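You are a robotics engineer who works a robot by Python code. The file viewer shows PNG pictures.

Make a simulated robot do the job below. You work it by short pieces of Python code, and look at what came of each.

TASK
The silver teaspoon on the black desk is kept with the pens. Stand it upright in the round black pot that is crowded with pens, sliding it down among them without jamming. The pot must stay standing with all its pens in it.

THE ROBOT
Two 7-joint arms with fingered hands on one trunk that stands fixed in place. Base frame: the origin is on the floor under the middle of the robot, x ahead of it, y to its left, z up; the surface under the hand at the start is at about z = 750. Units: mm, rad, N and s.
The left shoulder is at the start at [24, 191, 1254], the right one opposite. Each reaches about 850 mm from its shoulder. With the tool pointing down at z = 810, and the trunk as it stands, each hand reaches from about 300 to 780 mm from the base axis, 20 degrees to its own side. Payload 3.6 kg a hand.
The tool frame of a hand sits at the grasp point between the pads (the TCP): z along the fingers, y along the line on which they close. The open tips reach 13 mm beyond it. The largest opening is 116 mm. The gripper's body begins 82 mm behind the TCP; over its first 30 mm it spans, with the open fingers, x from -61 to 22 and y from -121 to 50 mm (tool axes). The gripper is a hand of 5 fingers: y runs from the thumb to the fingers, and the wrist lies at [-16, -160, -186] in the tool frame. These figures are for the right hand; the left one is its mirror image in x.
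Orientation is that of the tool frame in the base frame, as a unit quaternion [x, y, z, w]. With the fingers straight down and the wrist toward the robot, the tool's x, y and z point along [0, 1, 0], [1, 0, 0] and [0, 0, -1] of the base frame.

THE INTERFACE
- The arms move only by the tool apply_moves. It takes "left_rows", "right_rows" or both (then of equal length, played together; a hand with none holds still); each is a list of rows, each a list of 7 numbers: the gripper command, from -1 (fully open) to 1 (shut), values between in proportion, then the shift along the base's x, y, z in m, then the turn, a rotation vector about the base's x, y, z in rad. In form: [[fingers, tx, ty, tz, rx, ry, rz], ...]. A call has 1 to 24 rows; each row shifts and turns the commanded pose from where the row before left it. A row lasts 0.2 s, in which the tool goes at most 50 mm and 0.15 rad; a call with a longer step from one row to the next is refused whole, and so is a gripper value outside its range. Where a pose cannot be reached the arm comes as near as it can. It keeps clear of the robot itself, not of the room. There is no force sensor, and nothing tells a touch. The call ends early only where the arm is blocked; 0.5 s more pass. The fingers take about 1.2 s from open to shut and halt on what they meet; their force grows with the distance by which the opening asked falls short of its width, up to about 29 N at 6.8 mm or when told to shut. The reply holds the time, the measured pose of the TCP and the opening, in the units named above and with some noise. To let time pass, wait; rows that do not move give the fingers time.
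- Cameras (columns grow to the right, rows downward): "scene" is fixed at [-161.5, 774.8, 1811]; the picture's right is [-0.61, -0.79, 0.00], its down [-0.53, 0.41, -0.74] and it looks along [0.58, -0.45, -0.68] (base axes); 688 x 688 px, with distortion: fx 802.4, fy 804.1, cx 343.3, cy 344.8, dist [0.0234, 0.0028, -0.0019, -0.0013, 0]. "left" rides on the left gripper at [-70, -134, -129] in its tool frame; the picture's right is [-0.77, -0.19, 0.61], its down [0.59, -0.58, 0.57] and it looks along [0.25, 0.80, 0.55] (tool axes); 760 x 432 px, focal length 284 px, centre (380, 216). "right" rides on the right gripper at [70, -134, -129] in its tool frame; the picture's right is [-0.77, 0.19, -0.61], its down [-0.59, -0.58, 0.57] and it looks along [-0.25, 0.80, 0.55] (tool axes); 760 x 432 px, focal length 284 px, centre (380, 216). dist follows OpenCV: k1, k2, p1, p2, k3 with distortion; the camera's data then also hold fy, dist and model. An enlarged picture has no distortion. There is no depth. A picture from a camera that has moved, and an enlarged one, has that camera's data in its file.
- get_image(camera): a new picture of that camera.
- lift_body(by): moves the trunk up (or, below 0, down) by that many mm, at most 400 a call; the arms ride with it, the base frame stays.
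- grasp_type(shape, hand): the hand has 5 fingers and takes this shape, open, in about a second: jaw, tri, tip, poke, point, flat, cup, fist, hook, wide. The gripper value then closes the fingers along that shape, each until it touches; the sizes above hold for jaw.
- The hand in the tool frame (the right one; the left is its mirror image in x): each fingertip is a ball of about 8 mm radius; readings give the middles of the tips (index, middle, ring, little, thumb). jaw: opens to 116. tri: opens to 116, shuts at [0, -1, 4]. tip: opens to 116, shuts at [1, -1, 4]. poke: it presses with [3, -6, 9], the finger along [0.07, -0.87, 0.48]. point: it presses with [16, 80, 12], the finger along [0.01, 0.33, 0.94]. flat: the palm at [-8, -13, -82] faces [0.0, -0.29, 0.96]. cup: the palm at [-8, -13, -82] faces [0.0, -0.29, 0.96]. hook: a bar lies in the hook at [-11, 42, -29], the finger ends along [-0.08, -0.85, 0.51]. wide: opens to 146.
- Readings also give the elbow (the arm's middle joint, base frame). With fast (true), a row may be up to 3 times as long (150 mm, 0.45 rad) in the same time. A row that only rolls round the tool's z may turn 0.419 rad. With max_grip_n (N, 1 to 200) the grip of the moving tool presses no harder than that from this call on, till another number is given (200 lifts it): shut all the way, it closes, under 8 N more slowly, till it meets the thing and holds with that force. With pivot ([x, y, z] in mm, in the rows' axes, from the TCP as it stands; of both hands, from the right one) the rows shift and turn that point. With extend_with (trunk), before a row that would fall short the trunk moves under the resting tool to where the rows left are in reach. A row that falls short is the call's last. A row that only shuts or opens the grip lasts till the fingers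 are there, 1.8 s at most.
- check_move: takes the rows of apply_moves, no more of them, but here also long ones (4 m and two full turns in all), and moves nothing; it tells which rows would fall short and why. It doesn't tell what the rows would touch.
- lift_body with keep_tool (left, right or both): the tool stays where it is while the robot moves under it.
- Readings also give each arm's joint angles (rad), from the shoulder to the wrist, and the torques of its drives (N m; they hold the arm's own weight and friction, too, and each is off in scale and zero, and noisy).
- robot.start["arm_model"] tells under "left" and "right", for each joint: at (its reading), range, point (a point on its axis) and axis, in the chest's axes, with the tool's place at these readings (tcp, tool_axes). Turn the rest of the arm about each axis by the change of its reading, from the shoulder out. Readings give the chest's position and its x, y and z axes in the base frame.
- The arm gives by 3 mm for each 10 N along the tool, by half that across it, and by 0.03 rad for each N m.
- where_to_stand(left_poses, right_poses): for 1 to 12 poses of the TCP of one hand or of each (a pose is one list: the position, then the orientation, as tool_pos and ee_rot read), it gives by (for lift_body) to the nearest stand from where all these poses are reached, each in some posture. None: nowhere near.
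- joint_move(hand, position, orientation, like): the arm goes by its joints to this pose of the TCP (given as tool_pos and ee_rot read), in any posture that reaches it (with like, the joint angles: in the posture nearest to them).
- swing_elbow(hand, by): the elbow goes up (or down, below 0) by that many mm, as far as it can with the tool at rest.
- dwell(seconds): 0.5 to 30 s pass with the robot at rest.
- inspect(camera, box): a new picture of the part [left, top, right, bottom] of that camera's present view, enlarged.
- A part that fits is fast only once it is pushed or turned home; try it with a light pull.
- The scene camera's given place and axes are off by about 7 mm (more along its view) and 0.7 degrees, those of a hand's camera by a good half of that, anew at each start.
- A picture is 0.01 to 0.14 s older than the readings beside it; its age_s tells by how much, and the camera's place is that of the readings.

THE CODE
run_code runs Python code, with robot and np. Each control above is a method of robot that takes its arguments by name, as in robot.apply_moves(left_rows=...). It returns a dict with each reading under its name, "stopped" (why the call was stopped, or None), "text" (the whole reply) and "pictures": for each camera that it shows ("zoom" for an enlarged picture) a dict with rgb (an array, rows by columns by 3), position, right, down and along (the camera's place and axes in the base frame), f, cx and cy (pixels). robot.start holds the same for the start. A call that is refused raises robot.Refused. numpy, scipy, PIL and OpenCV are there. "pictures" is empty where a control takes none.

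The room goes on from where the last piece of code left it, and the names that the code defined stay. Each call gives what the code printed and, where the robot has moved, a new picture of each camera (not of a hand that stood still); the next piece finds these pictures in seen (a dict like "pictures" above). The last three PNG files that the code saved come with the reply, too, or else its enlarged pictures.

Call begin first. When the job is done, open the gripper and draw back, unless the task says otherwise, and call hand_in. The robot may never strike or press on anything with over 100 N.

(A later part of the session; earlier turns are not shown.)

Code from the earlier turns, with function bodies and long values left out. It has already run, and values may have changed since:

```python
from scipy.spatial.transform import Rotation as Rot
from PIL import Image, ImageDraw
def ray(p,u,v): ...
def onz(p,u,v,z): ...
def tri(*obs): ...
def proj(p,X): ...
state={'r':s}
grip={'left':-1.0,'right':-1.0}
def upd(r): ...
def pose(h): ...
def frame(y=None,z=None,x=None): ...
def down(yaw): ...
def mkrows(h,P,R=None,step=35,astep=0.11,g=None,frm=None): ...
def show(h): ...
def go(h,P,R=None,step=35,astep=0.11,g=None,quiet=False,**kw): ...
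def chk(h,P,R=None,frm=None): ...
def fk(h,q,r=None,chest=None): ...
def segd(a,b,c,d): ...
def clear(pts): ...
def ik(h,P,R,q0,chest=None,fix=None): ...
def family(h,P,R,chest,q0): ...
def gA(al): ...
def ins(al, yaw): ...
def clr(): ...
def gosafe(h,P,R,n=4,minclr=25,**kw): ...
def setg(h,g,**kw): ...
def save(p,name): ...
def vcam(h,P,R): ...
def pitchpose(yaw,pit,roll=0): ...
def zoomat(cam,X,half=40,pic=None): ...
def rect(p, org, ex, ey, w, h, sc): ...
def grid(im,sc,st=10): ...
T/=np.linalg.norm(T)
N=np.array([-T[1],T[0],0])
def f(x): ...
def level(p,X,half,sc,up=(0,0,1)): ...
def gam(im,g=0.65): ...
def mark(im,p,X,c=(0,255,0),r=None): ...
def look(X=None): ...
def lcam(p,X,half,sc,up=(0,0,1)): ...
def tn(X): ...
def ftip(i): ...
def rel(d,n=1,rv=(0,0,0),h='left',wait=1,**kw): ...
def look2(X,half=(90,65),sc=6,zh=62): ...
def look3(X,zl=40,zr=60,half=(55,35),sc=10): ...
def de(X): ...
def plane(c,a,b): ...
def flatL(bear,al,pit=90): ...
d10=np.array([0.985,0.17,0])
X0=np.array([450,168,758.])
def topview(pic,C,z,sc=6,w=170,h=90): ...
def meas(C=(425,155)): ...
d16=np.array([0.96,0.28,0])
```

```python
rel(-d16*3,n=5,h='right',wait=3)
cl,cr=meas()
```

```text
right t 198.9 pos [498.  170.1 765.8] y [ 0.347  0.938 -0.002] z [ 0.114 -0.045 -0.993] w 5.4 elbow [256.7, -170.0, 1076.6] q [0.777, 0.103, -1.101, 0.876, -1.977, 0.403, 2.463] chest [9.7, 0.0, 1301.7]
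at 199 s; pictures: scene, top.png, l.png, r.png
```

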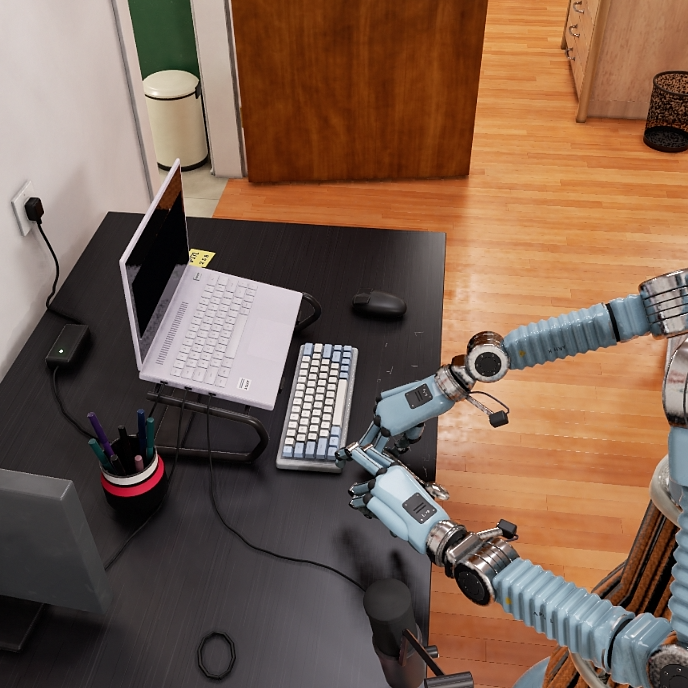

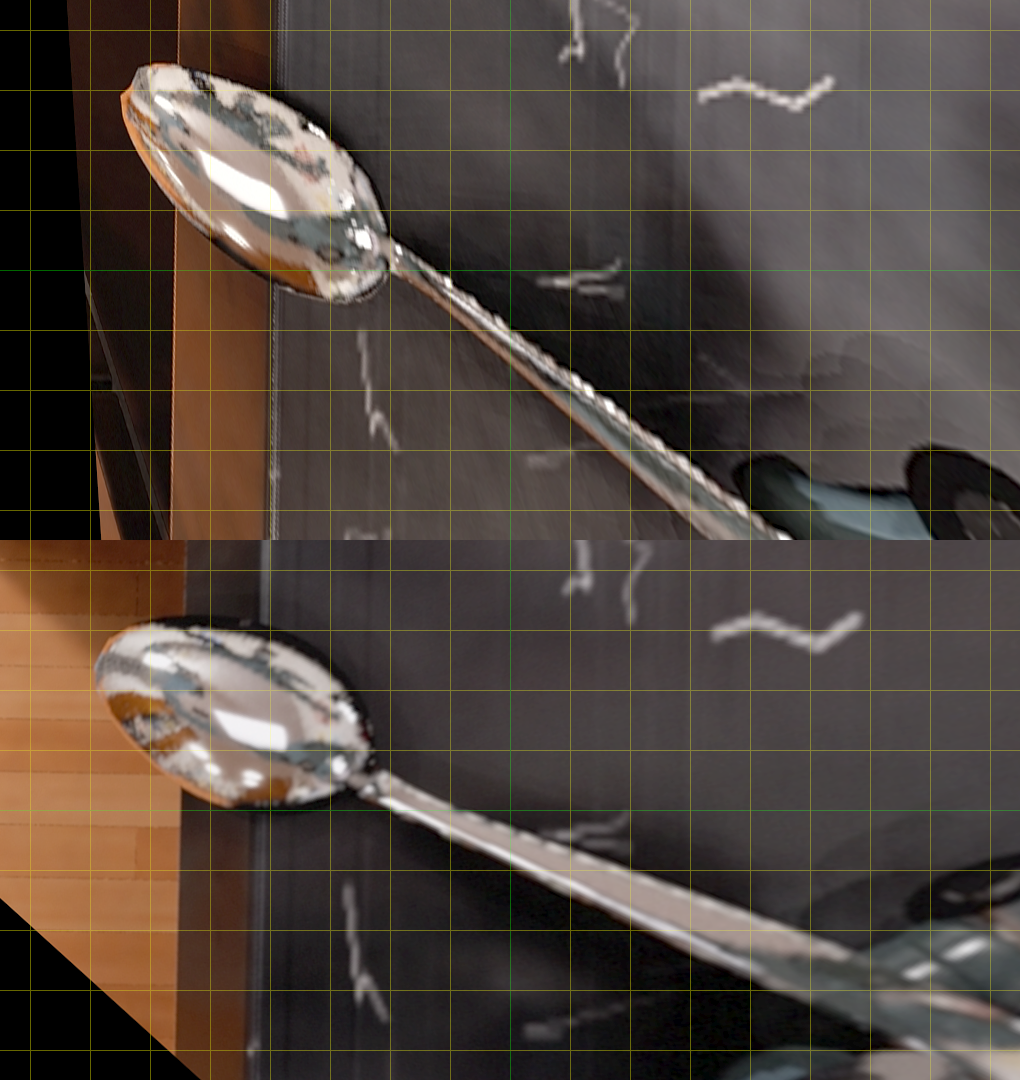

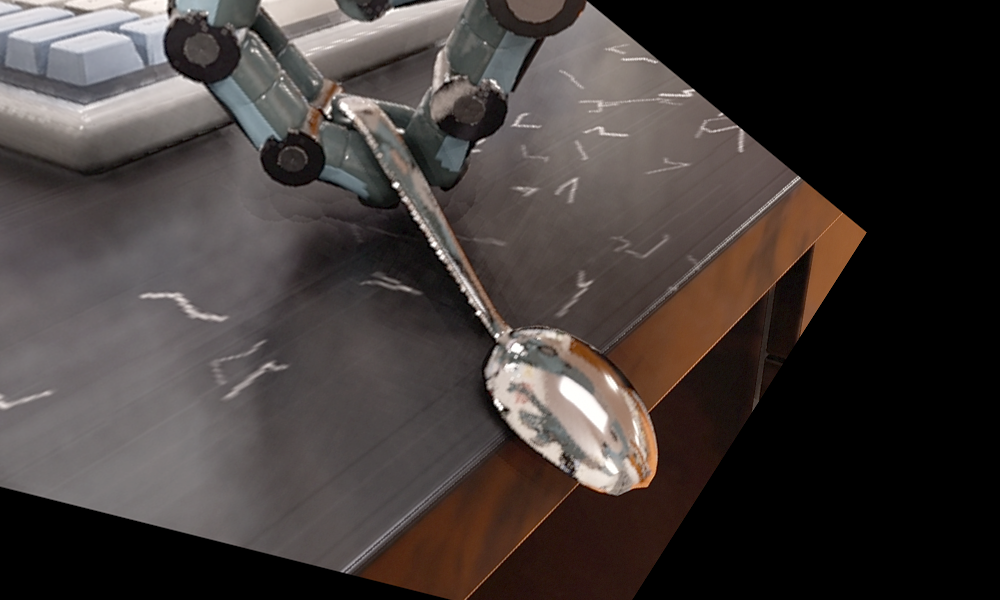

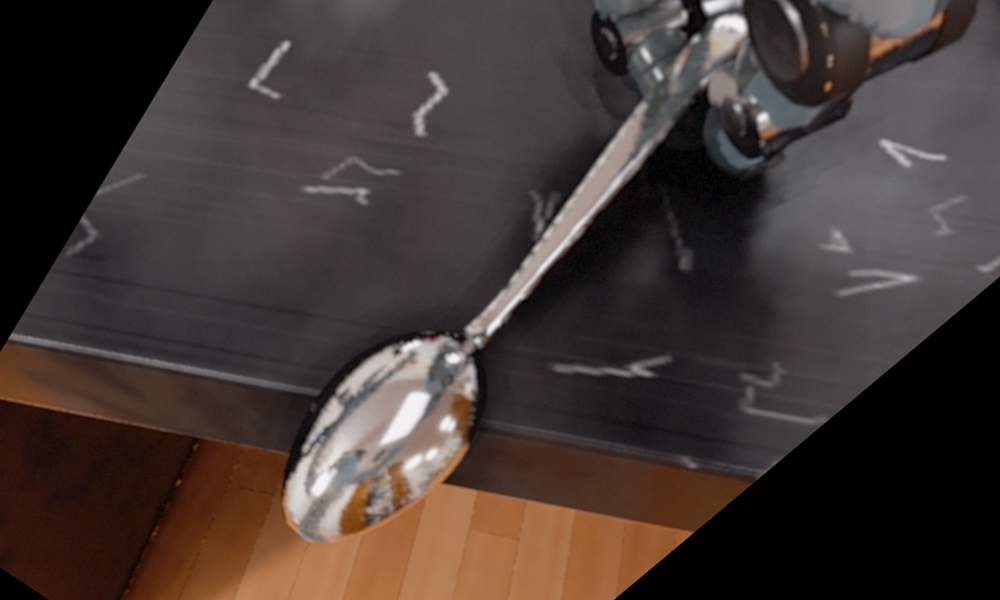

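```python
tp,res=tri((cl,636,492),(cr,300,532));print(tp,res,tp@N)
nk,res=tri((cl,505,337),(cr,470,342));print(nk,res,nk@N)
tl3,res=tri((cl,350,96),(cr,733,15));print(tl3,res)
dd=tl3-tp;dd[2]=0;dd/=np.linalg.norm(dd);bear=np.degrees(np.arctan2(dd[1],dd[0]));print(bear)
dd2=nk-tp;print(np.degrees(np.arctan2(dd2[1],dd2[0])))
print('edge',onz(cl,650,323,750)@N,onz(cl,400,528,750)@N,onz(cr,200,375,750)@N)
go('left',[400,250,880],pitchpose(5,15),step=20,astep=0.06);print(clr())
r=upd(robot.grasp_type(shape='tip',hand='left'));grip['left']=-1
setg('left',0.1,max_grip_n=6);upd(robot.dwell(seconds=1));show('left');show('right')
RF=flatL(bear,58);print(RF.as_matrix())
chk('left',[345,190,860],RF)
```

```text
[372.256 140.315 746.03 ] [2.1, 2.1] 360.46154935147473
[417.291 154.34  750.768] [1.4, 1.4] 401.95979890307945
[505.83  179.385 774.908] [1.7, 1.7]
16.30397808718865
17.297794176661768
edge 383.01582926527766 386.9055672486466 383.653544578945
left t 200.6 pos [400.6 249.7 879. ] y [0.962 0.089 0.257] z [ 0.256  0.024 -0.966] w 115.8 elbow [-88.0, 235.4, 1014.7] q [-0.436, 0.164, -0.019, 2.147, 0.047, -0.595, 0.138] chest [9.5, 0.0, 1301.5]
120
left t 204.6 pos [400.8 250.  878.9] y [0.962 0.089 0.257] z [ 0.256  0.024 -0.966] w 54.0 elbow [-92.7, 238.2, 1013.1] q [-0.436, 0.166, -0.019, 2.147, 0.047, -0.592, 0.138] chest [9.7, 0.0, 1301.5]
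right t 204.6 pos [498.  170.2 765.8] y [ 0.347  0.938 -0.002] z [ 0.114 -0.045 -0.993] w 5.4 elbow [256.7, -170.0, 1076.6] q [0.777, 0.103, -1.101, 0.878, -1.979, 0.403, 2.464] chest [9.7, 0.0, 1301.5]
[[-0.271 -0.     0.963]
 [-0.963  0.    -0.271]
 [-0.    -1.    -0.   ]]
21 every row is in reach
left fingertips at the last pose, as now bent (base frame): [[348.0, 188.0, 826.0], [302.0, 192.0, 880.0], [288.0, 178.0, 886.0], [276.0, 170.0, 889.0], [349.0, 188.0, 896.0]]
at 205 s; pictures: scene, left
```

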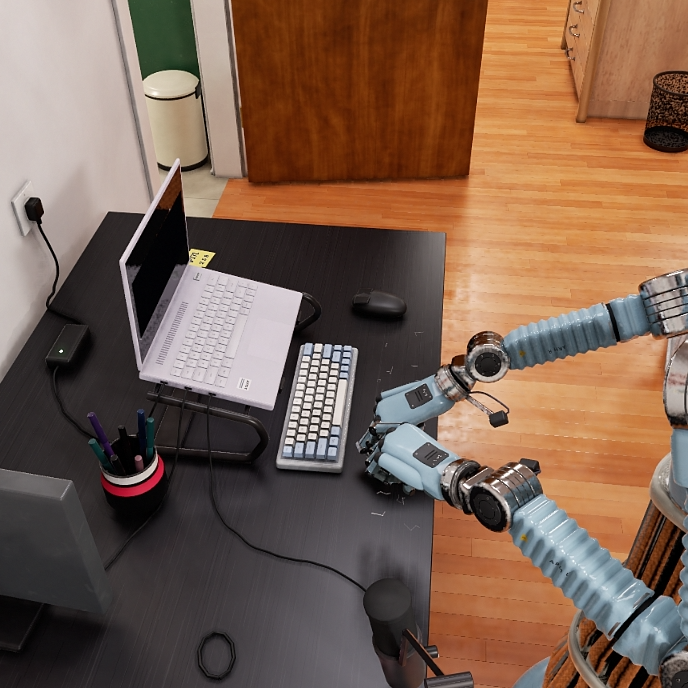

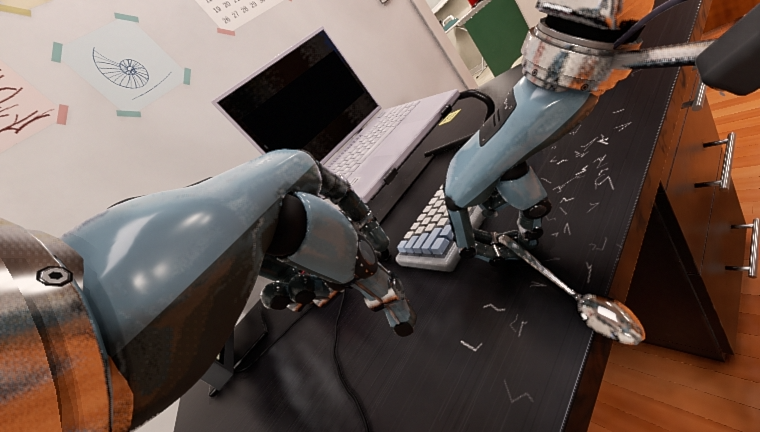

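```python
p,R=pose('left');rv=(RF*R.inv()).as_rotvec();hd=R.apply([0,160,186]);hd/=np.linalg.norm(hd)
print(np.degrees(np.linalg.norm(rv)),rv/np.linalg.norm(rv),hd)
Rm=Rot.from_rotvec(rv/2)*R;print(Rm.as_matrix())
assert Rm.as_matrix()[2,0]<-0.4   # index side (and camera) passes over the top
gosafe('left',[385,235,880],Rm,n=3,step=20,astep=0.09,minclr=50)
gosafe('left',[365,205,865],RF,n=3,step=20,astep=0.09,minclr=50)
```

```text
167.2681877898573 [-0.794  0.072  0.603] [ 0.821  0.077 -0.565]
[[-0.71   0.497  0.499]
 [ 0.065  0.751 -0.657]
 [-0.701 -0.434 -0.565]]
1 [396.4 245.  878.7] elbow [-92.8, 251.7, 1016.7] clr 130
2 [389.  240.8 880.6] elbow [-92.8, 251.7, 1016.7] clr 134
3 [385.2 233.9 881.1] elbow [-86.5, 252.1, 1015.0] clr 137
left t 209.6 pos [385.2 233.9 881.1] y [ 0.497  0.751 -0.435] z [ 0.499 -0.657 -0.565] w 54.1 elbow [-86.5, 252.1, 1015.0] q [-0.415, 0.208, -0.063, 2.229, -0.002, -1.004, 1.662] chest [9.7, 0.4, 1302.1]
1 [377.3 222.3 876.5] elbow [-91.0, 252.9, 1016.9] clr 135
2 [372.  217.9 867.7] elbow [-94.2, 251.1, 1021.2] clr 128
3 [364.7 202.8 866.3] elbow [-106.8, 199.6, 1014.2] clr 131
left t 214.4 pos [364.7 202.8 866.3] y [ 0.     0.002 -1.   ] z [ 0.963 -0.269 -0.   ] w 54.1 elbow [-106.8, 199.6, 1014.2] q [-0.487, 0.04, 0.024, 2.206, 0.393, -1.038, 2.672] chest [9.6, 0.0, 1301.4]
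at 214 s; pictures: scene, left
```

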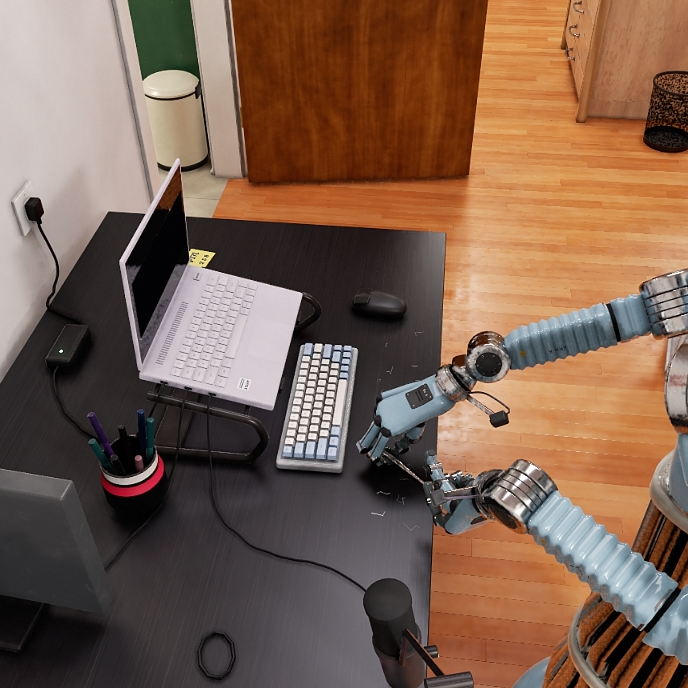

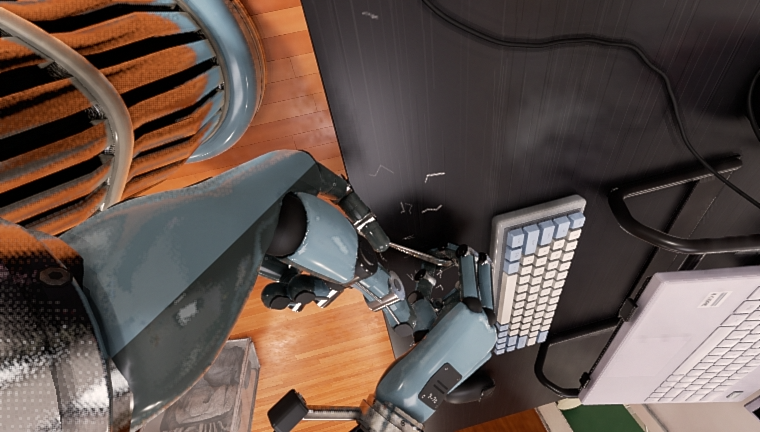

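```python
GL=np.array([-1.2,1,4.2])
PP=tp+dd*16;PP[2]=755
PL=PP-RF.apply(GL);print(PP,PL,PP@N)
ST=PL-dd*45
gosafe('left',[ST[0],ST[1],850],RF,n=2,step=15,minclr=50)
gosafe('left',ST,RF,n=3,step=12,minclr=50)
upd(robot.dwell(seconds=0.7))
def look4(X,zl=70,zr=100,half=(60,45),sc=8):
    a=zoomat('left',X,zl);b=zoomat('right',X,zr)
    Image.fromarray(gam(grid(level(a,X,half,sc),sc))).save('l.png')
    Image.fromarray(gam(grid(level(b,X,half,sc),sc))).save('r.png')
    c=zoomat('scene',X,40);save(c,'s.png')
    return lcam(a,X,half,sc),lcam(b,X,half,sc),c
cl,cr,cs=look4(PP-dd*15)
```

```text
[387.612 144.806 755.   ] [383.244 144.787 756.   ] 374.40386804292
1 [353.7 168.1 858.9] elbow [-119.0, 176.8, 1025.5] clr 163
2 [341.2 131.4 848.5] elbow [-131.5, 161.6, 1031.2] clr 196
left t 216.3 pos [341.2 131.4 848.5] y [-0.005 -0.003 -1.   ] z [ 0.962 -0.271 -0.003] w 54.1 elbow [-131.5, 161.6, 1031.2] q [-0.599, -0.038, -0.202, 2.196, 0.161, -0.909, 2.763] chest [9.7, -0.1, 1301.6]
1 [339.6 133.2 817.1] elbow [-131.6, 168.9, 1030.5] clr 190
2 [341.8 130.8 787.9] elbow [-119.0, 175.8, 1022.4] clr 190
3 [338.3 134.4 755.9] elbow [-115.2, 177.2, 1019.2] clr 189
left t 219.5 pos [338.3 134.4 755.9] y [ 0.004  0.003 -1.   ] z [ 0.965 -0.264  0.003] w 54.1 elbow [-115.2, 177.2, 1019.2] q [-0.538, -0.007, -0.19, 1.836, 0.223, -0.592, 2.721] chest [9.6, -0.1, 1301.7]
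at 220 s; pictures: scene, left, l.png, r.png, s.png
```

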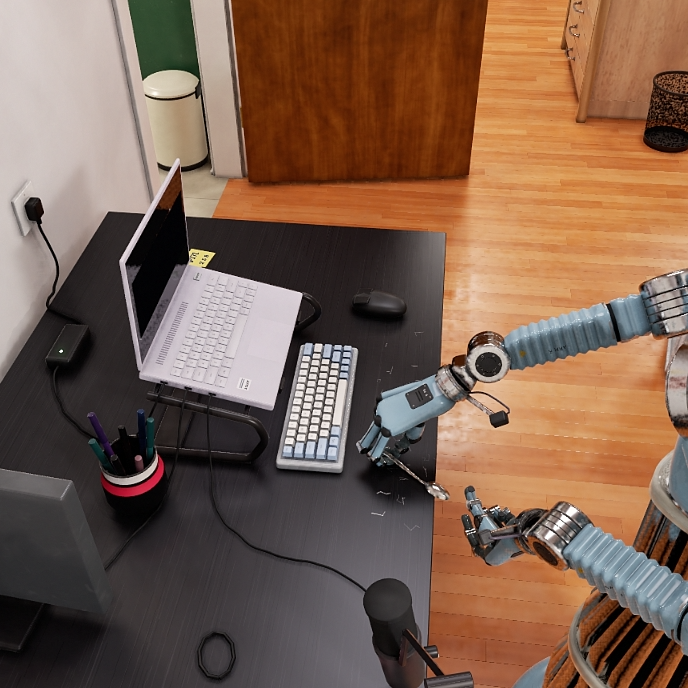

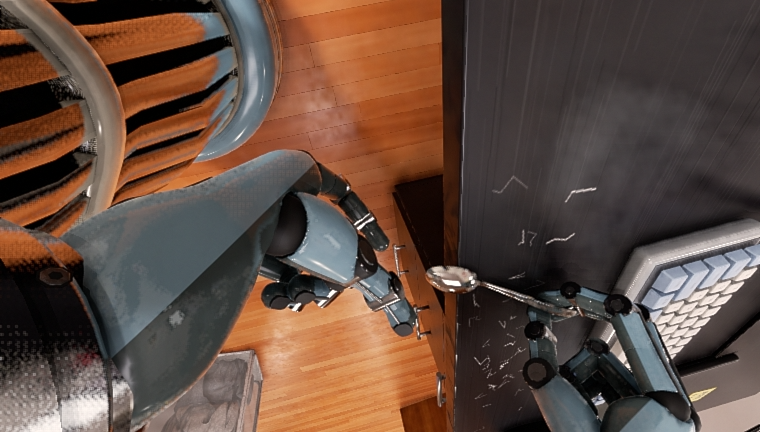

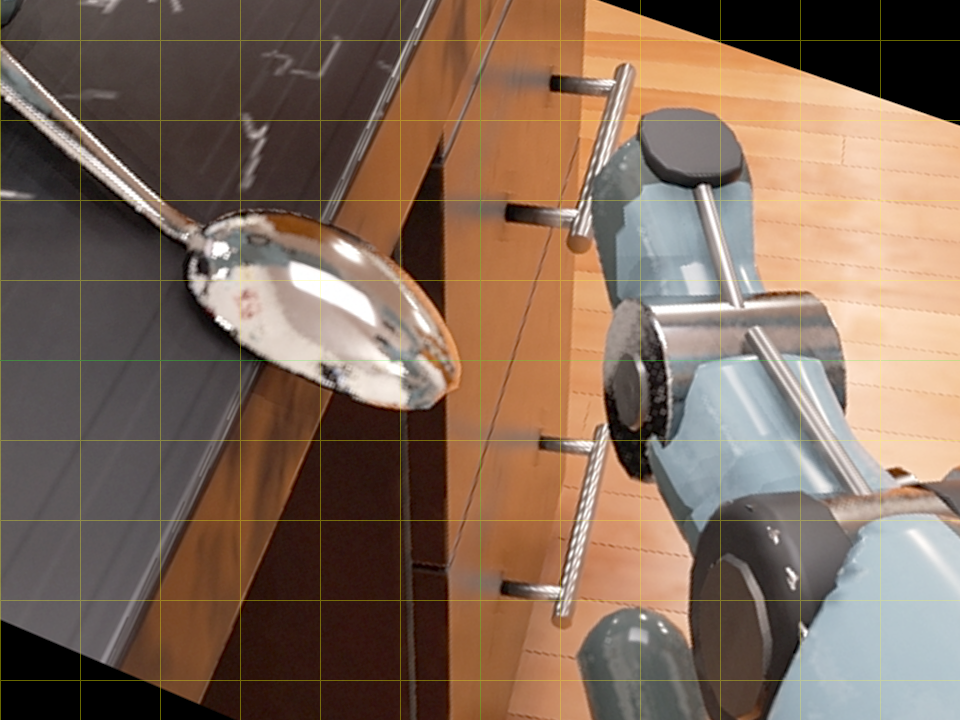

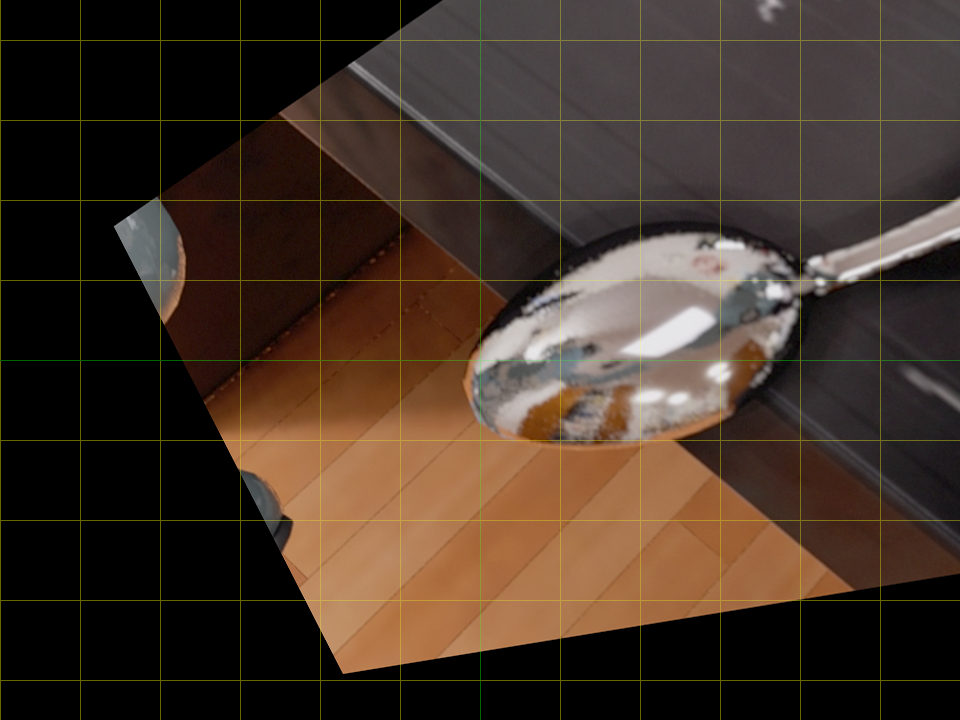

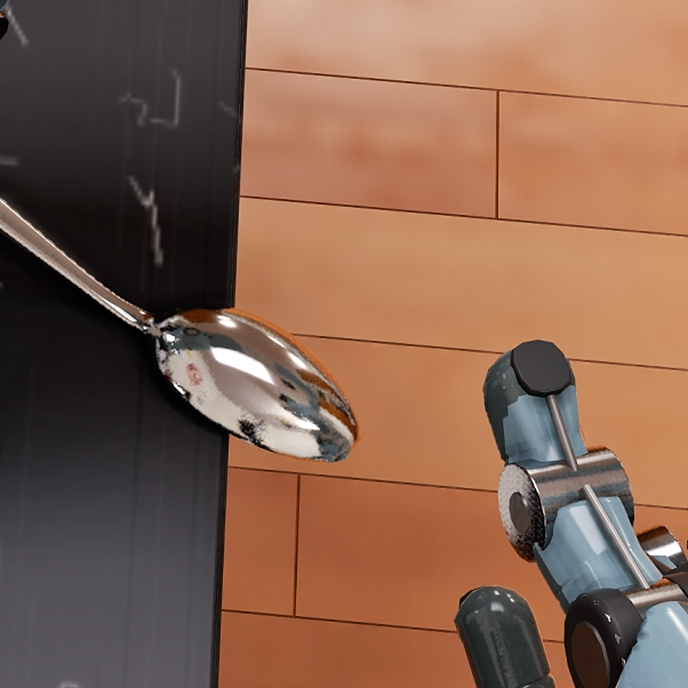

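```python
go('left',PL-dd*17,RF,step=6);upd(robot.dwell(seconds=0.7));show('left')
print(ftip(0),ftip(4))
cl,cr,cs=look4(PP-dd*5,zl=85,half=(55,55))
```

```text
left t 221.6 pos [366.2 138.2 755.8] y [ 0.001  0.003 -1.   ] z [ 0.963 -0.27   0.001] w 54.1 elbow [-91.5, 186.6, 1007.3] q [-0.449, 0.007, -0.169, 1.801, 0.227, -0.639, 2.745] chest [10.2, 0.2, 1299.8]
left t 222.3 pos [366.3 138.1 756. ] y [ 0.001  0.001 -1.   ] z [ 0.962 -0.272  0.001] w 54.1 elbow [-91.5, 186.6, 1007.3] q [-0.449, 0.007, -0.169, 1.803, 0.227, -0.639, 2.745] chest [10.2, 0.2, 1299.8]
[369.679 137.08  721.603] [370.74  137.008 792.304]
at 222 s; pictures: scene, left, l.png, r.png, s.png
```

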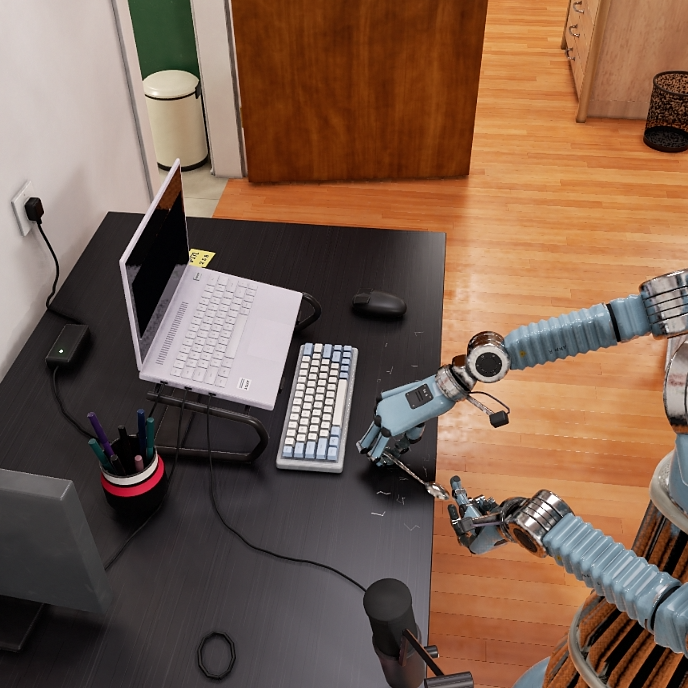

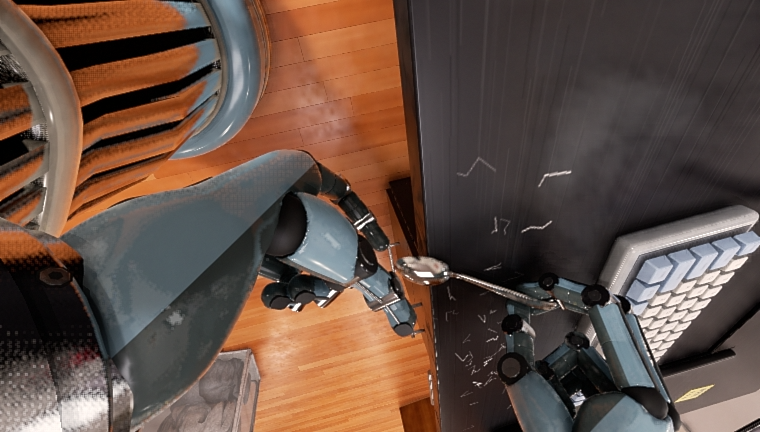

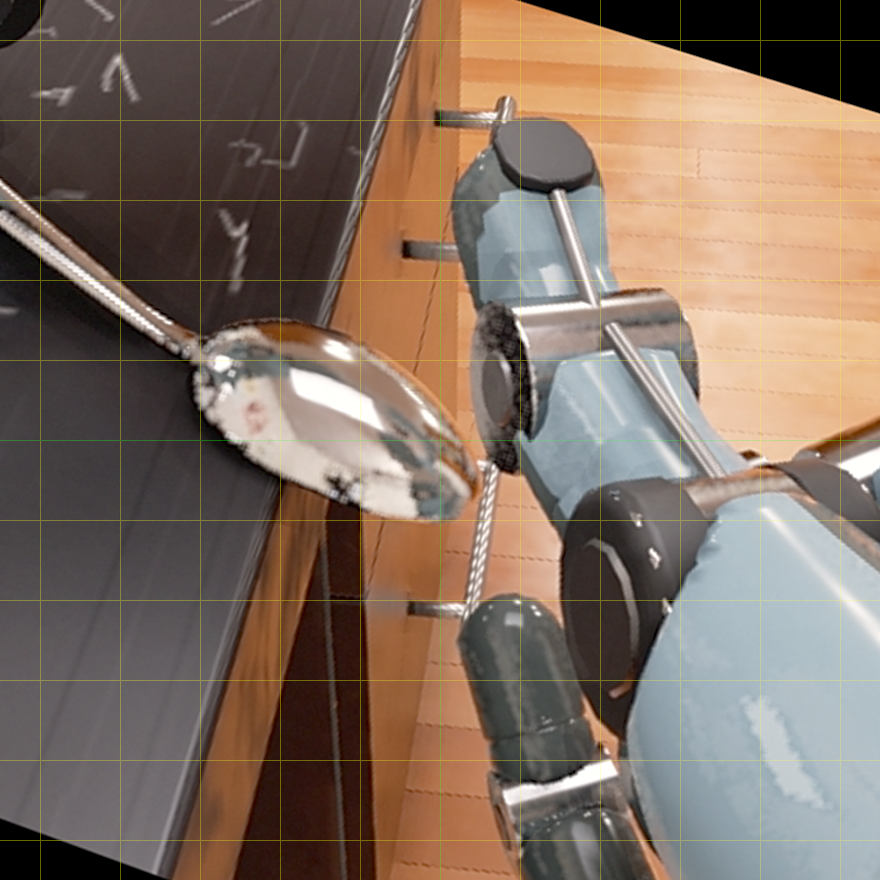

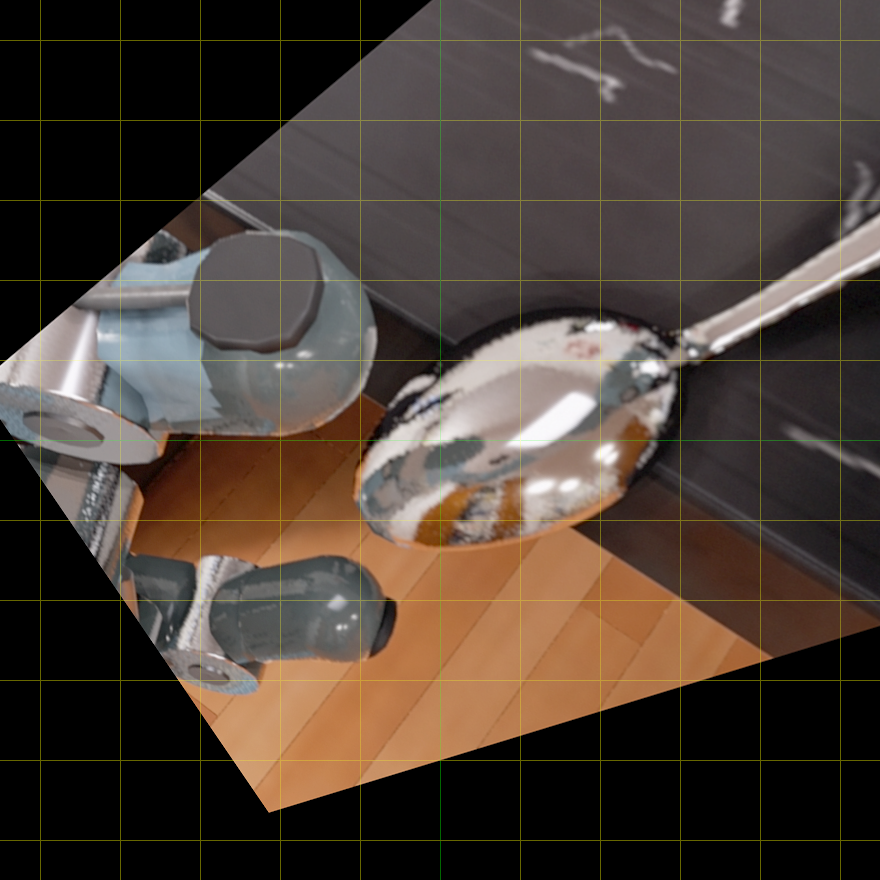

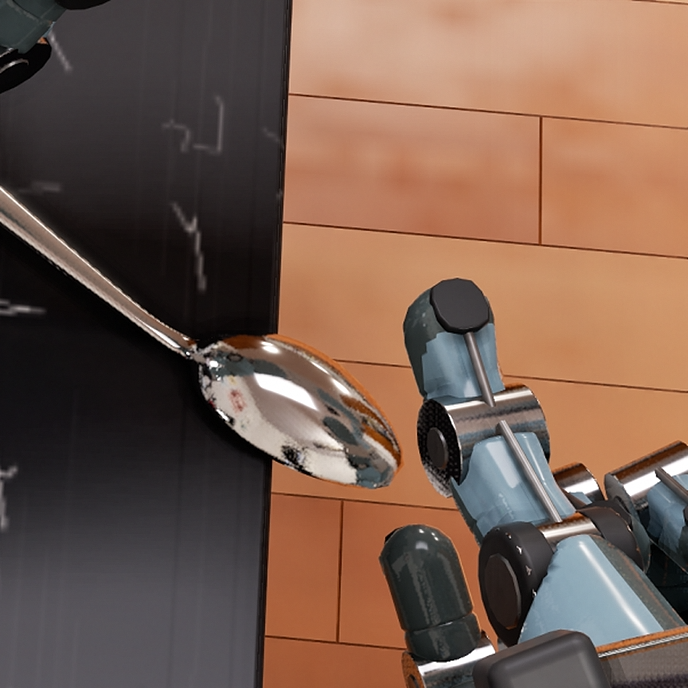

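```python
ee=np.array([-dd[1],dd[0],0])
def dz(X): X=np.array(X)-PP;return np.array([X@dd,X@ee,X[2]])
for nm,a,b in (('index',(512,647),(332,608)),('thumb',(530,205),(275,333)),('tip',(465,508),(362,508)),('neck',(200,358),(684,350))):
    X,res=tri((cl,*a),(cr,*b));print(nm,dz(X),res,X@N)
for nm,a,b in (('index',(418,562),(332,608)),('thumb',(449,328),(275,333)),('tip',(395,477),(362,508)),('neck',(200,355),(684,350))):
    X,res=tri((cs,*a),(cr,*b));print(nm,dz(X),res,X@N)
print(dz(ftip(0)),dz(ftip(4)))
print('edge',onz(cl,330,300,750)@N,onz(cl,270,500,750)@N,onz(cr,450,343,750)@N)
```

```text
index [-20.179  -1.37  -31.539] [3.7, 3.7] 356.1480105263596
thumb [-19.953  -0.062  38.422] [3.0, 3.0] 356.98598225502843
tip [-13.28    0.846  -8.236] [3.4, 3.4] 363.2472054666836
neck [33.081  0.901 -4.463] [1.4, 1.4] 403.67247793514014
index [-24.97    2.478 -47.769] [2.5, 2.5] 353.8606150403971
thumb [-24.427   4.61   27.73 ] [3.1, 3.1] 355.38010391538563
tip [-17.894   4.97  -22.539] [3.4, 3.4] 361.2493860098959
neck [ 28.877   4.519 -14.809] [7.1, 7.1] 401.78429903902867
[-19.381  -2.382 -33.397] [-18.383  -2.748  37.304]
edge 389.56641532174365 390.50429931751444 385.2368941311262
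at 222 s; pictures: none, as the robot has not moved
```

```python
rel(dd*21.5+ee*1.2+[0,0,-2],n=9,wait=4)
print(dz(ftip(0)),dz(ftip(4)))
cl,cr,cs=look4(PP,zl=85,half=(55,55))
```

```text
left t 224.9 pos [388.9 145.9 756. ] y [ 0.001  0.003 -1.   ] z [ 0.963 -0.27   0.001] w 54.1 elbow [-71.8, 190.7, 1000.9] q [-0.38, 0.014, -0.14, 1.765, 0.248, -0.663, 2.745] chest [10.1, 0.2, 1299.8]
[  4.532  -1.171 -33.398] [ 5.473 -1.664 37.303]
at 225 s; pictures: scene, left, l.png, r.png, s.png
```

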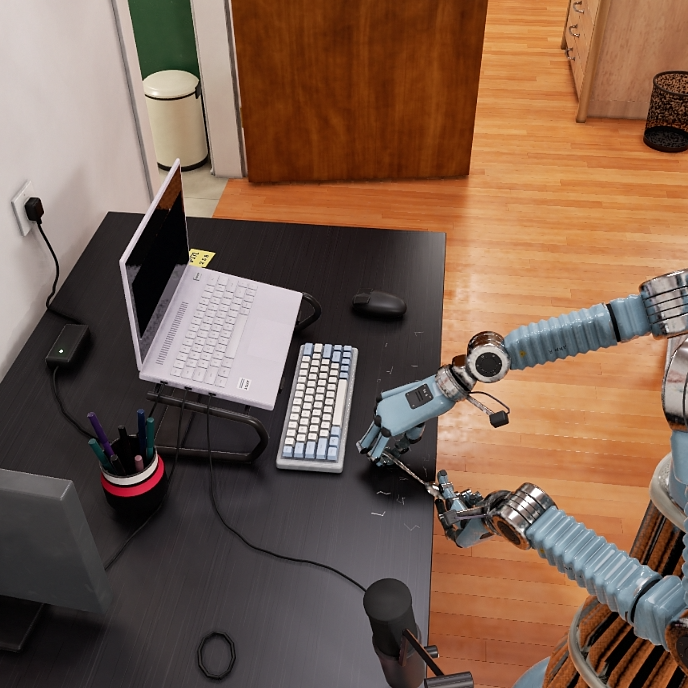

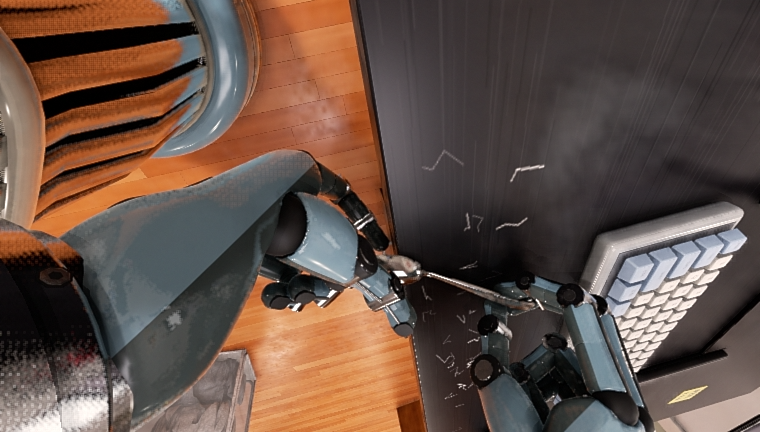

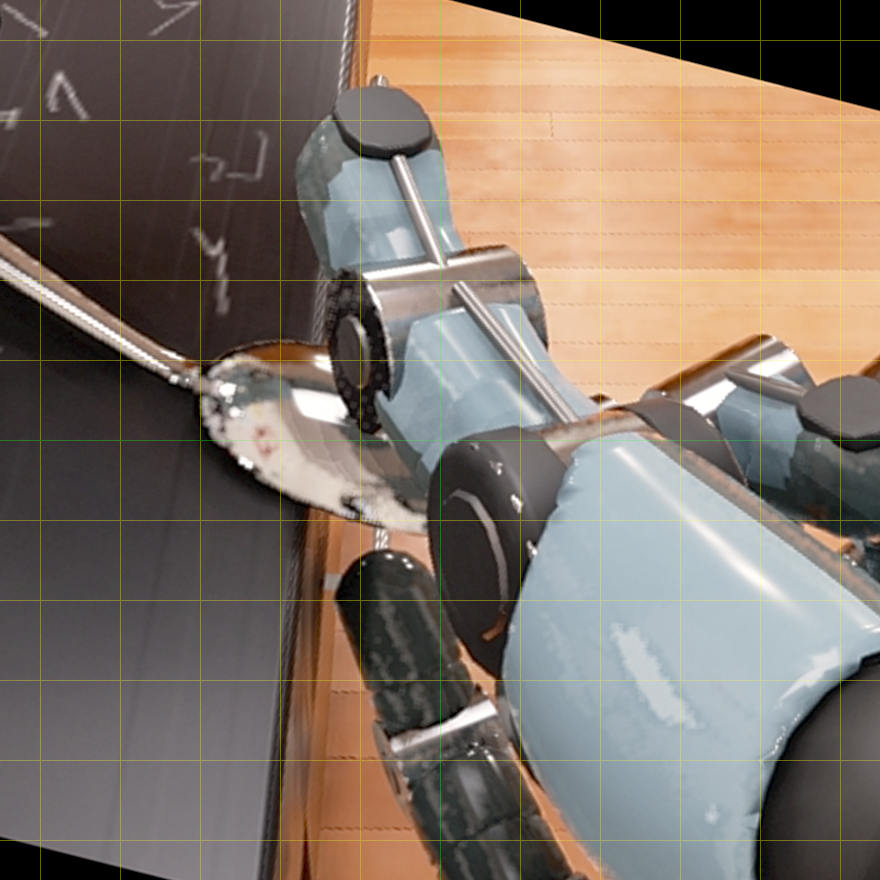

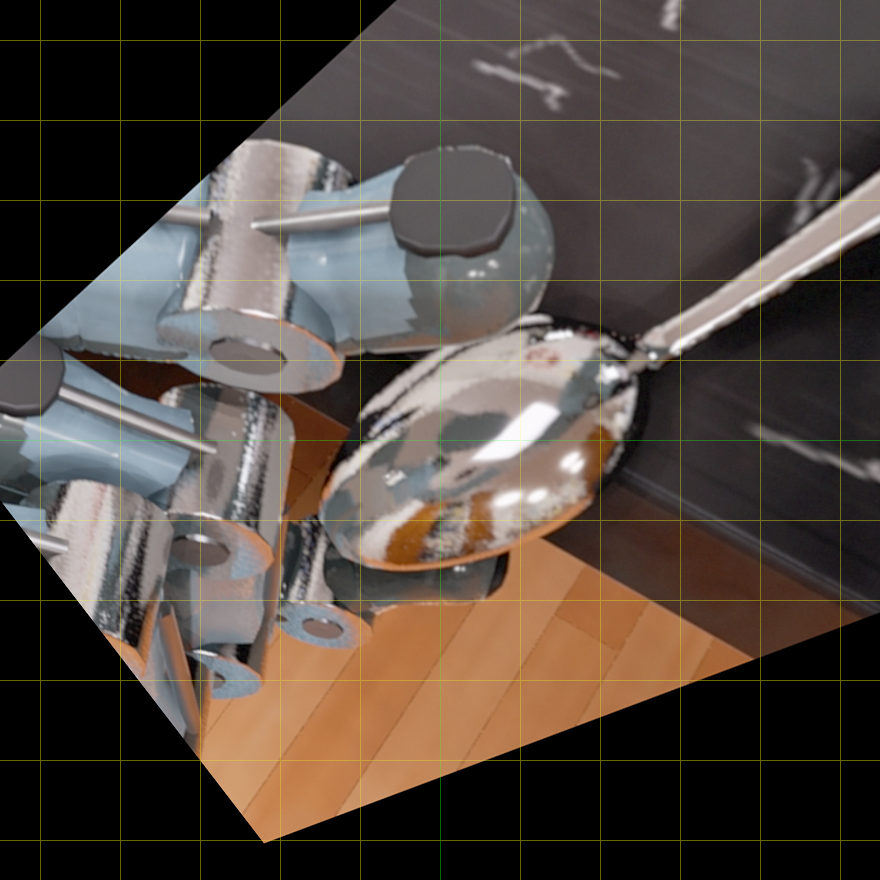

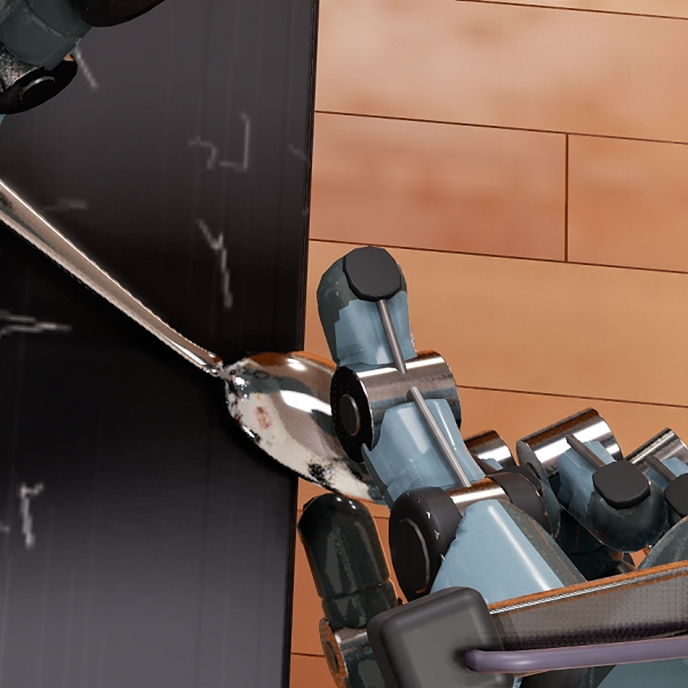

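```python
rel(-dd*0.7+[0,0,-2.2],n=3,wait=4)
r=setg('left',1.0,max_grip_n=5);show('left')
upd(robot.dwell(seconds=1.5));show('left');print(state['r']['left_fingertips'])
cl,cr,cs=look4(PP+dd*10,zl=85,half=(65,50),sc=7)
```

```text
left t 226.4 pos [387.6 147.2 753.7] y [ 0.002  0.002 -1.   ] z [ 0.962 -0.271  0.002] w 54.1 elbow [-73.3, 191.7, 1005.3] q [-0.382, 0.016, -0.141, 1.761, 0.248, -0.658, 2.744] chest [10.2, 0.2, 1299.8]
left t 229.7 pos [387.7 147.2 753.7] y [ 0.003  0.004 -1.   ] z [ 0.963 -0.269  0.001] w 2.2 elbow [-73.3, 191.7, 1005.3] q [-0.382, 0.016, -0.141, 1.761, 0.25, -0.658, 2.744] chest [10.2, 0.2, 1299.8]
left t 231.2 pos [387.7 147.2 753.7] y [ 0.002  0.002 -1.   ] z [ 0.962 -0.271  0.002] w 2.8 elbow [-73.3, 191.7, 1005.3] q [-0.382, 0.016, -0.141, 1.761, 0.25, -0.658, 2.744] chest [10.2, 0.2, 1299.8]
[[-1.3, 2.5, 4.1], [9.4, -21.6, -53.2], [25.8, -25.3, -63.0], [38.1, -28.6, -70.3], [-0.7, -13.8, 3.4]]
at 231 s; pictures: scene, left, l.png, r.png, s.png
```

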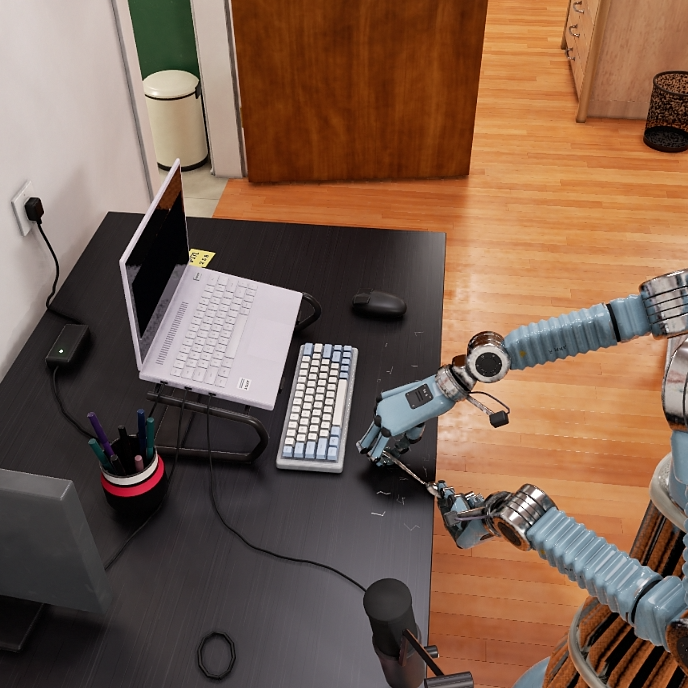

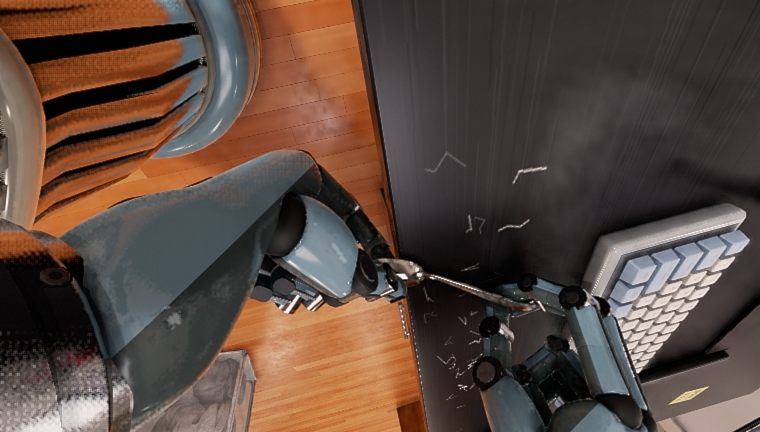

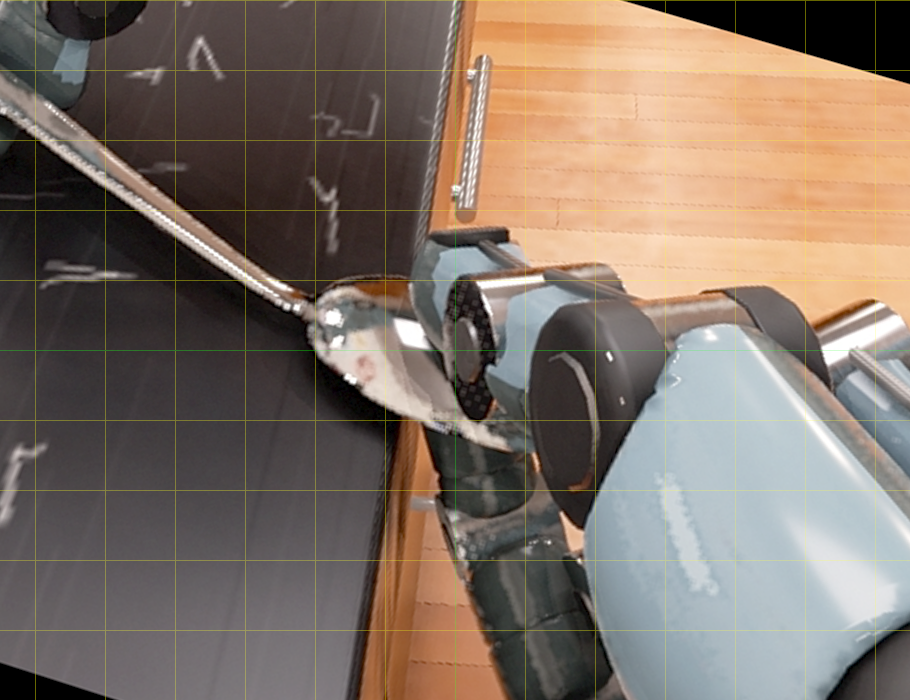

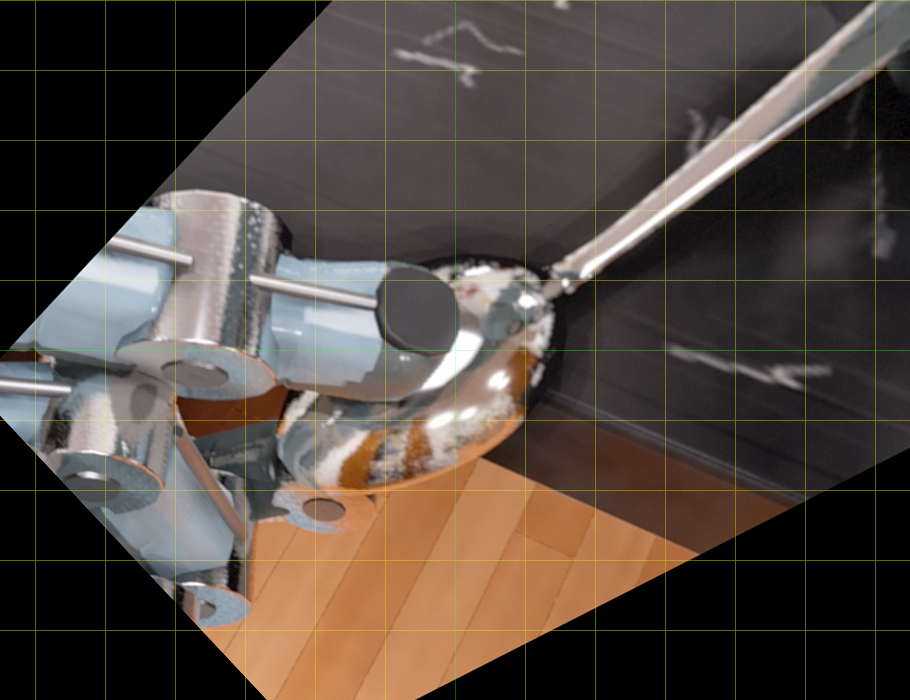

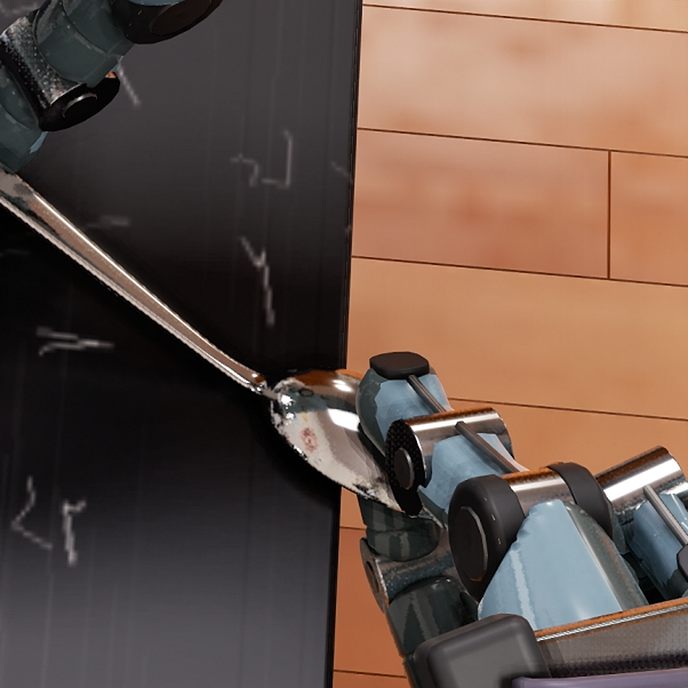

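```python
r=setg('left',1.0,max_grip_n=10);upd(robot.dwell(seconds=1));show('left');print(state['r']['left_fingertips'])
r=setg('right',0.45);upd(robot.dwell(seconds=1.2));show('right');show('left');print(state['r']['left_fingertips'])
cl,cr,cs=look4(PP+dd*55,zl=130,zr=150,half=(100,60),sc=5)
```

```text
left t 232.8 pos [387.6 147.2 753.7] y [ 0.002  0.002 -1.   ] z [ 0.962 -0.271  0.002] w 0.8 elbow [-73.3, 191.7, 1005.3] q [-0.382, 0.016, -0.141, 1.759, 0.248, -0.658, 2.744] chest [10.2, 0.2, 1299.8]
[[-2.5, 1.9, 3.5], [9.1, -19.8, -54.3], [27.1, -24.8, -65.0], [37.2, -27.2, -71.8], [-0.7, -13.8, 3.4]]
right t 235.6 pos [497.4 170.2 765.7] y [ 0.347  0.938 -0.002] z [ 0.114 -0.045 -0.993] w 31.5 elbow [259.6, -170.6, 1075.0] q [0.775, 0.106, -1.101, 0.885, -1.986, 0.405, 2.473] chest [10.2, 0.2, 1299.8]
left t 235.6 pos [387.7 147.2 753.7] y [ 0.002  0.002 -1.   ] z [ 0.964 -0.267  0.002] w 0.8 elbow [-73.3, 191.7, 1005.3] q [-0.382, 0.016, -0.141, 1.761, 0.248, -0.658, 2.744] chest [10.2, 0.2, 1299.8]
[[-2.5, 1.9, 3.5], [9.1, -19.8, -54.3], [27.1, -24.8, -65.0], [37.2, -27.2, -71.8], [-0.7, -13.8, 3.4]]
at 236 s; pictures: scene, right, l.png, r.png, s.png
```

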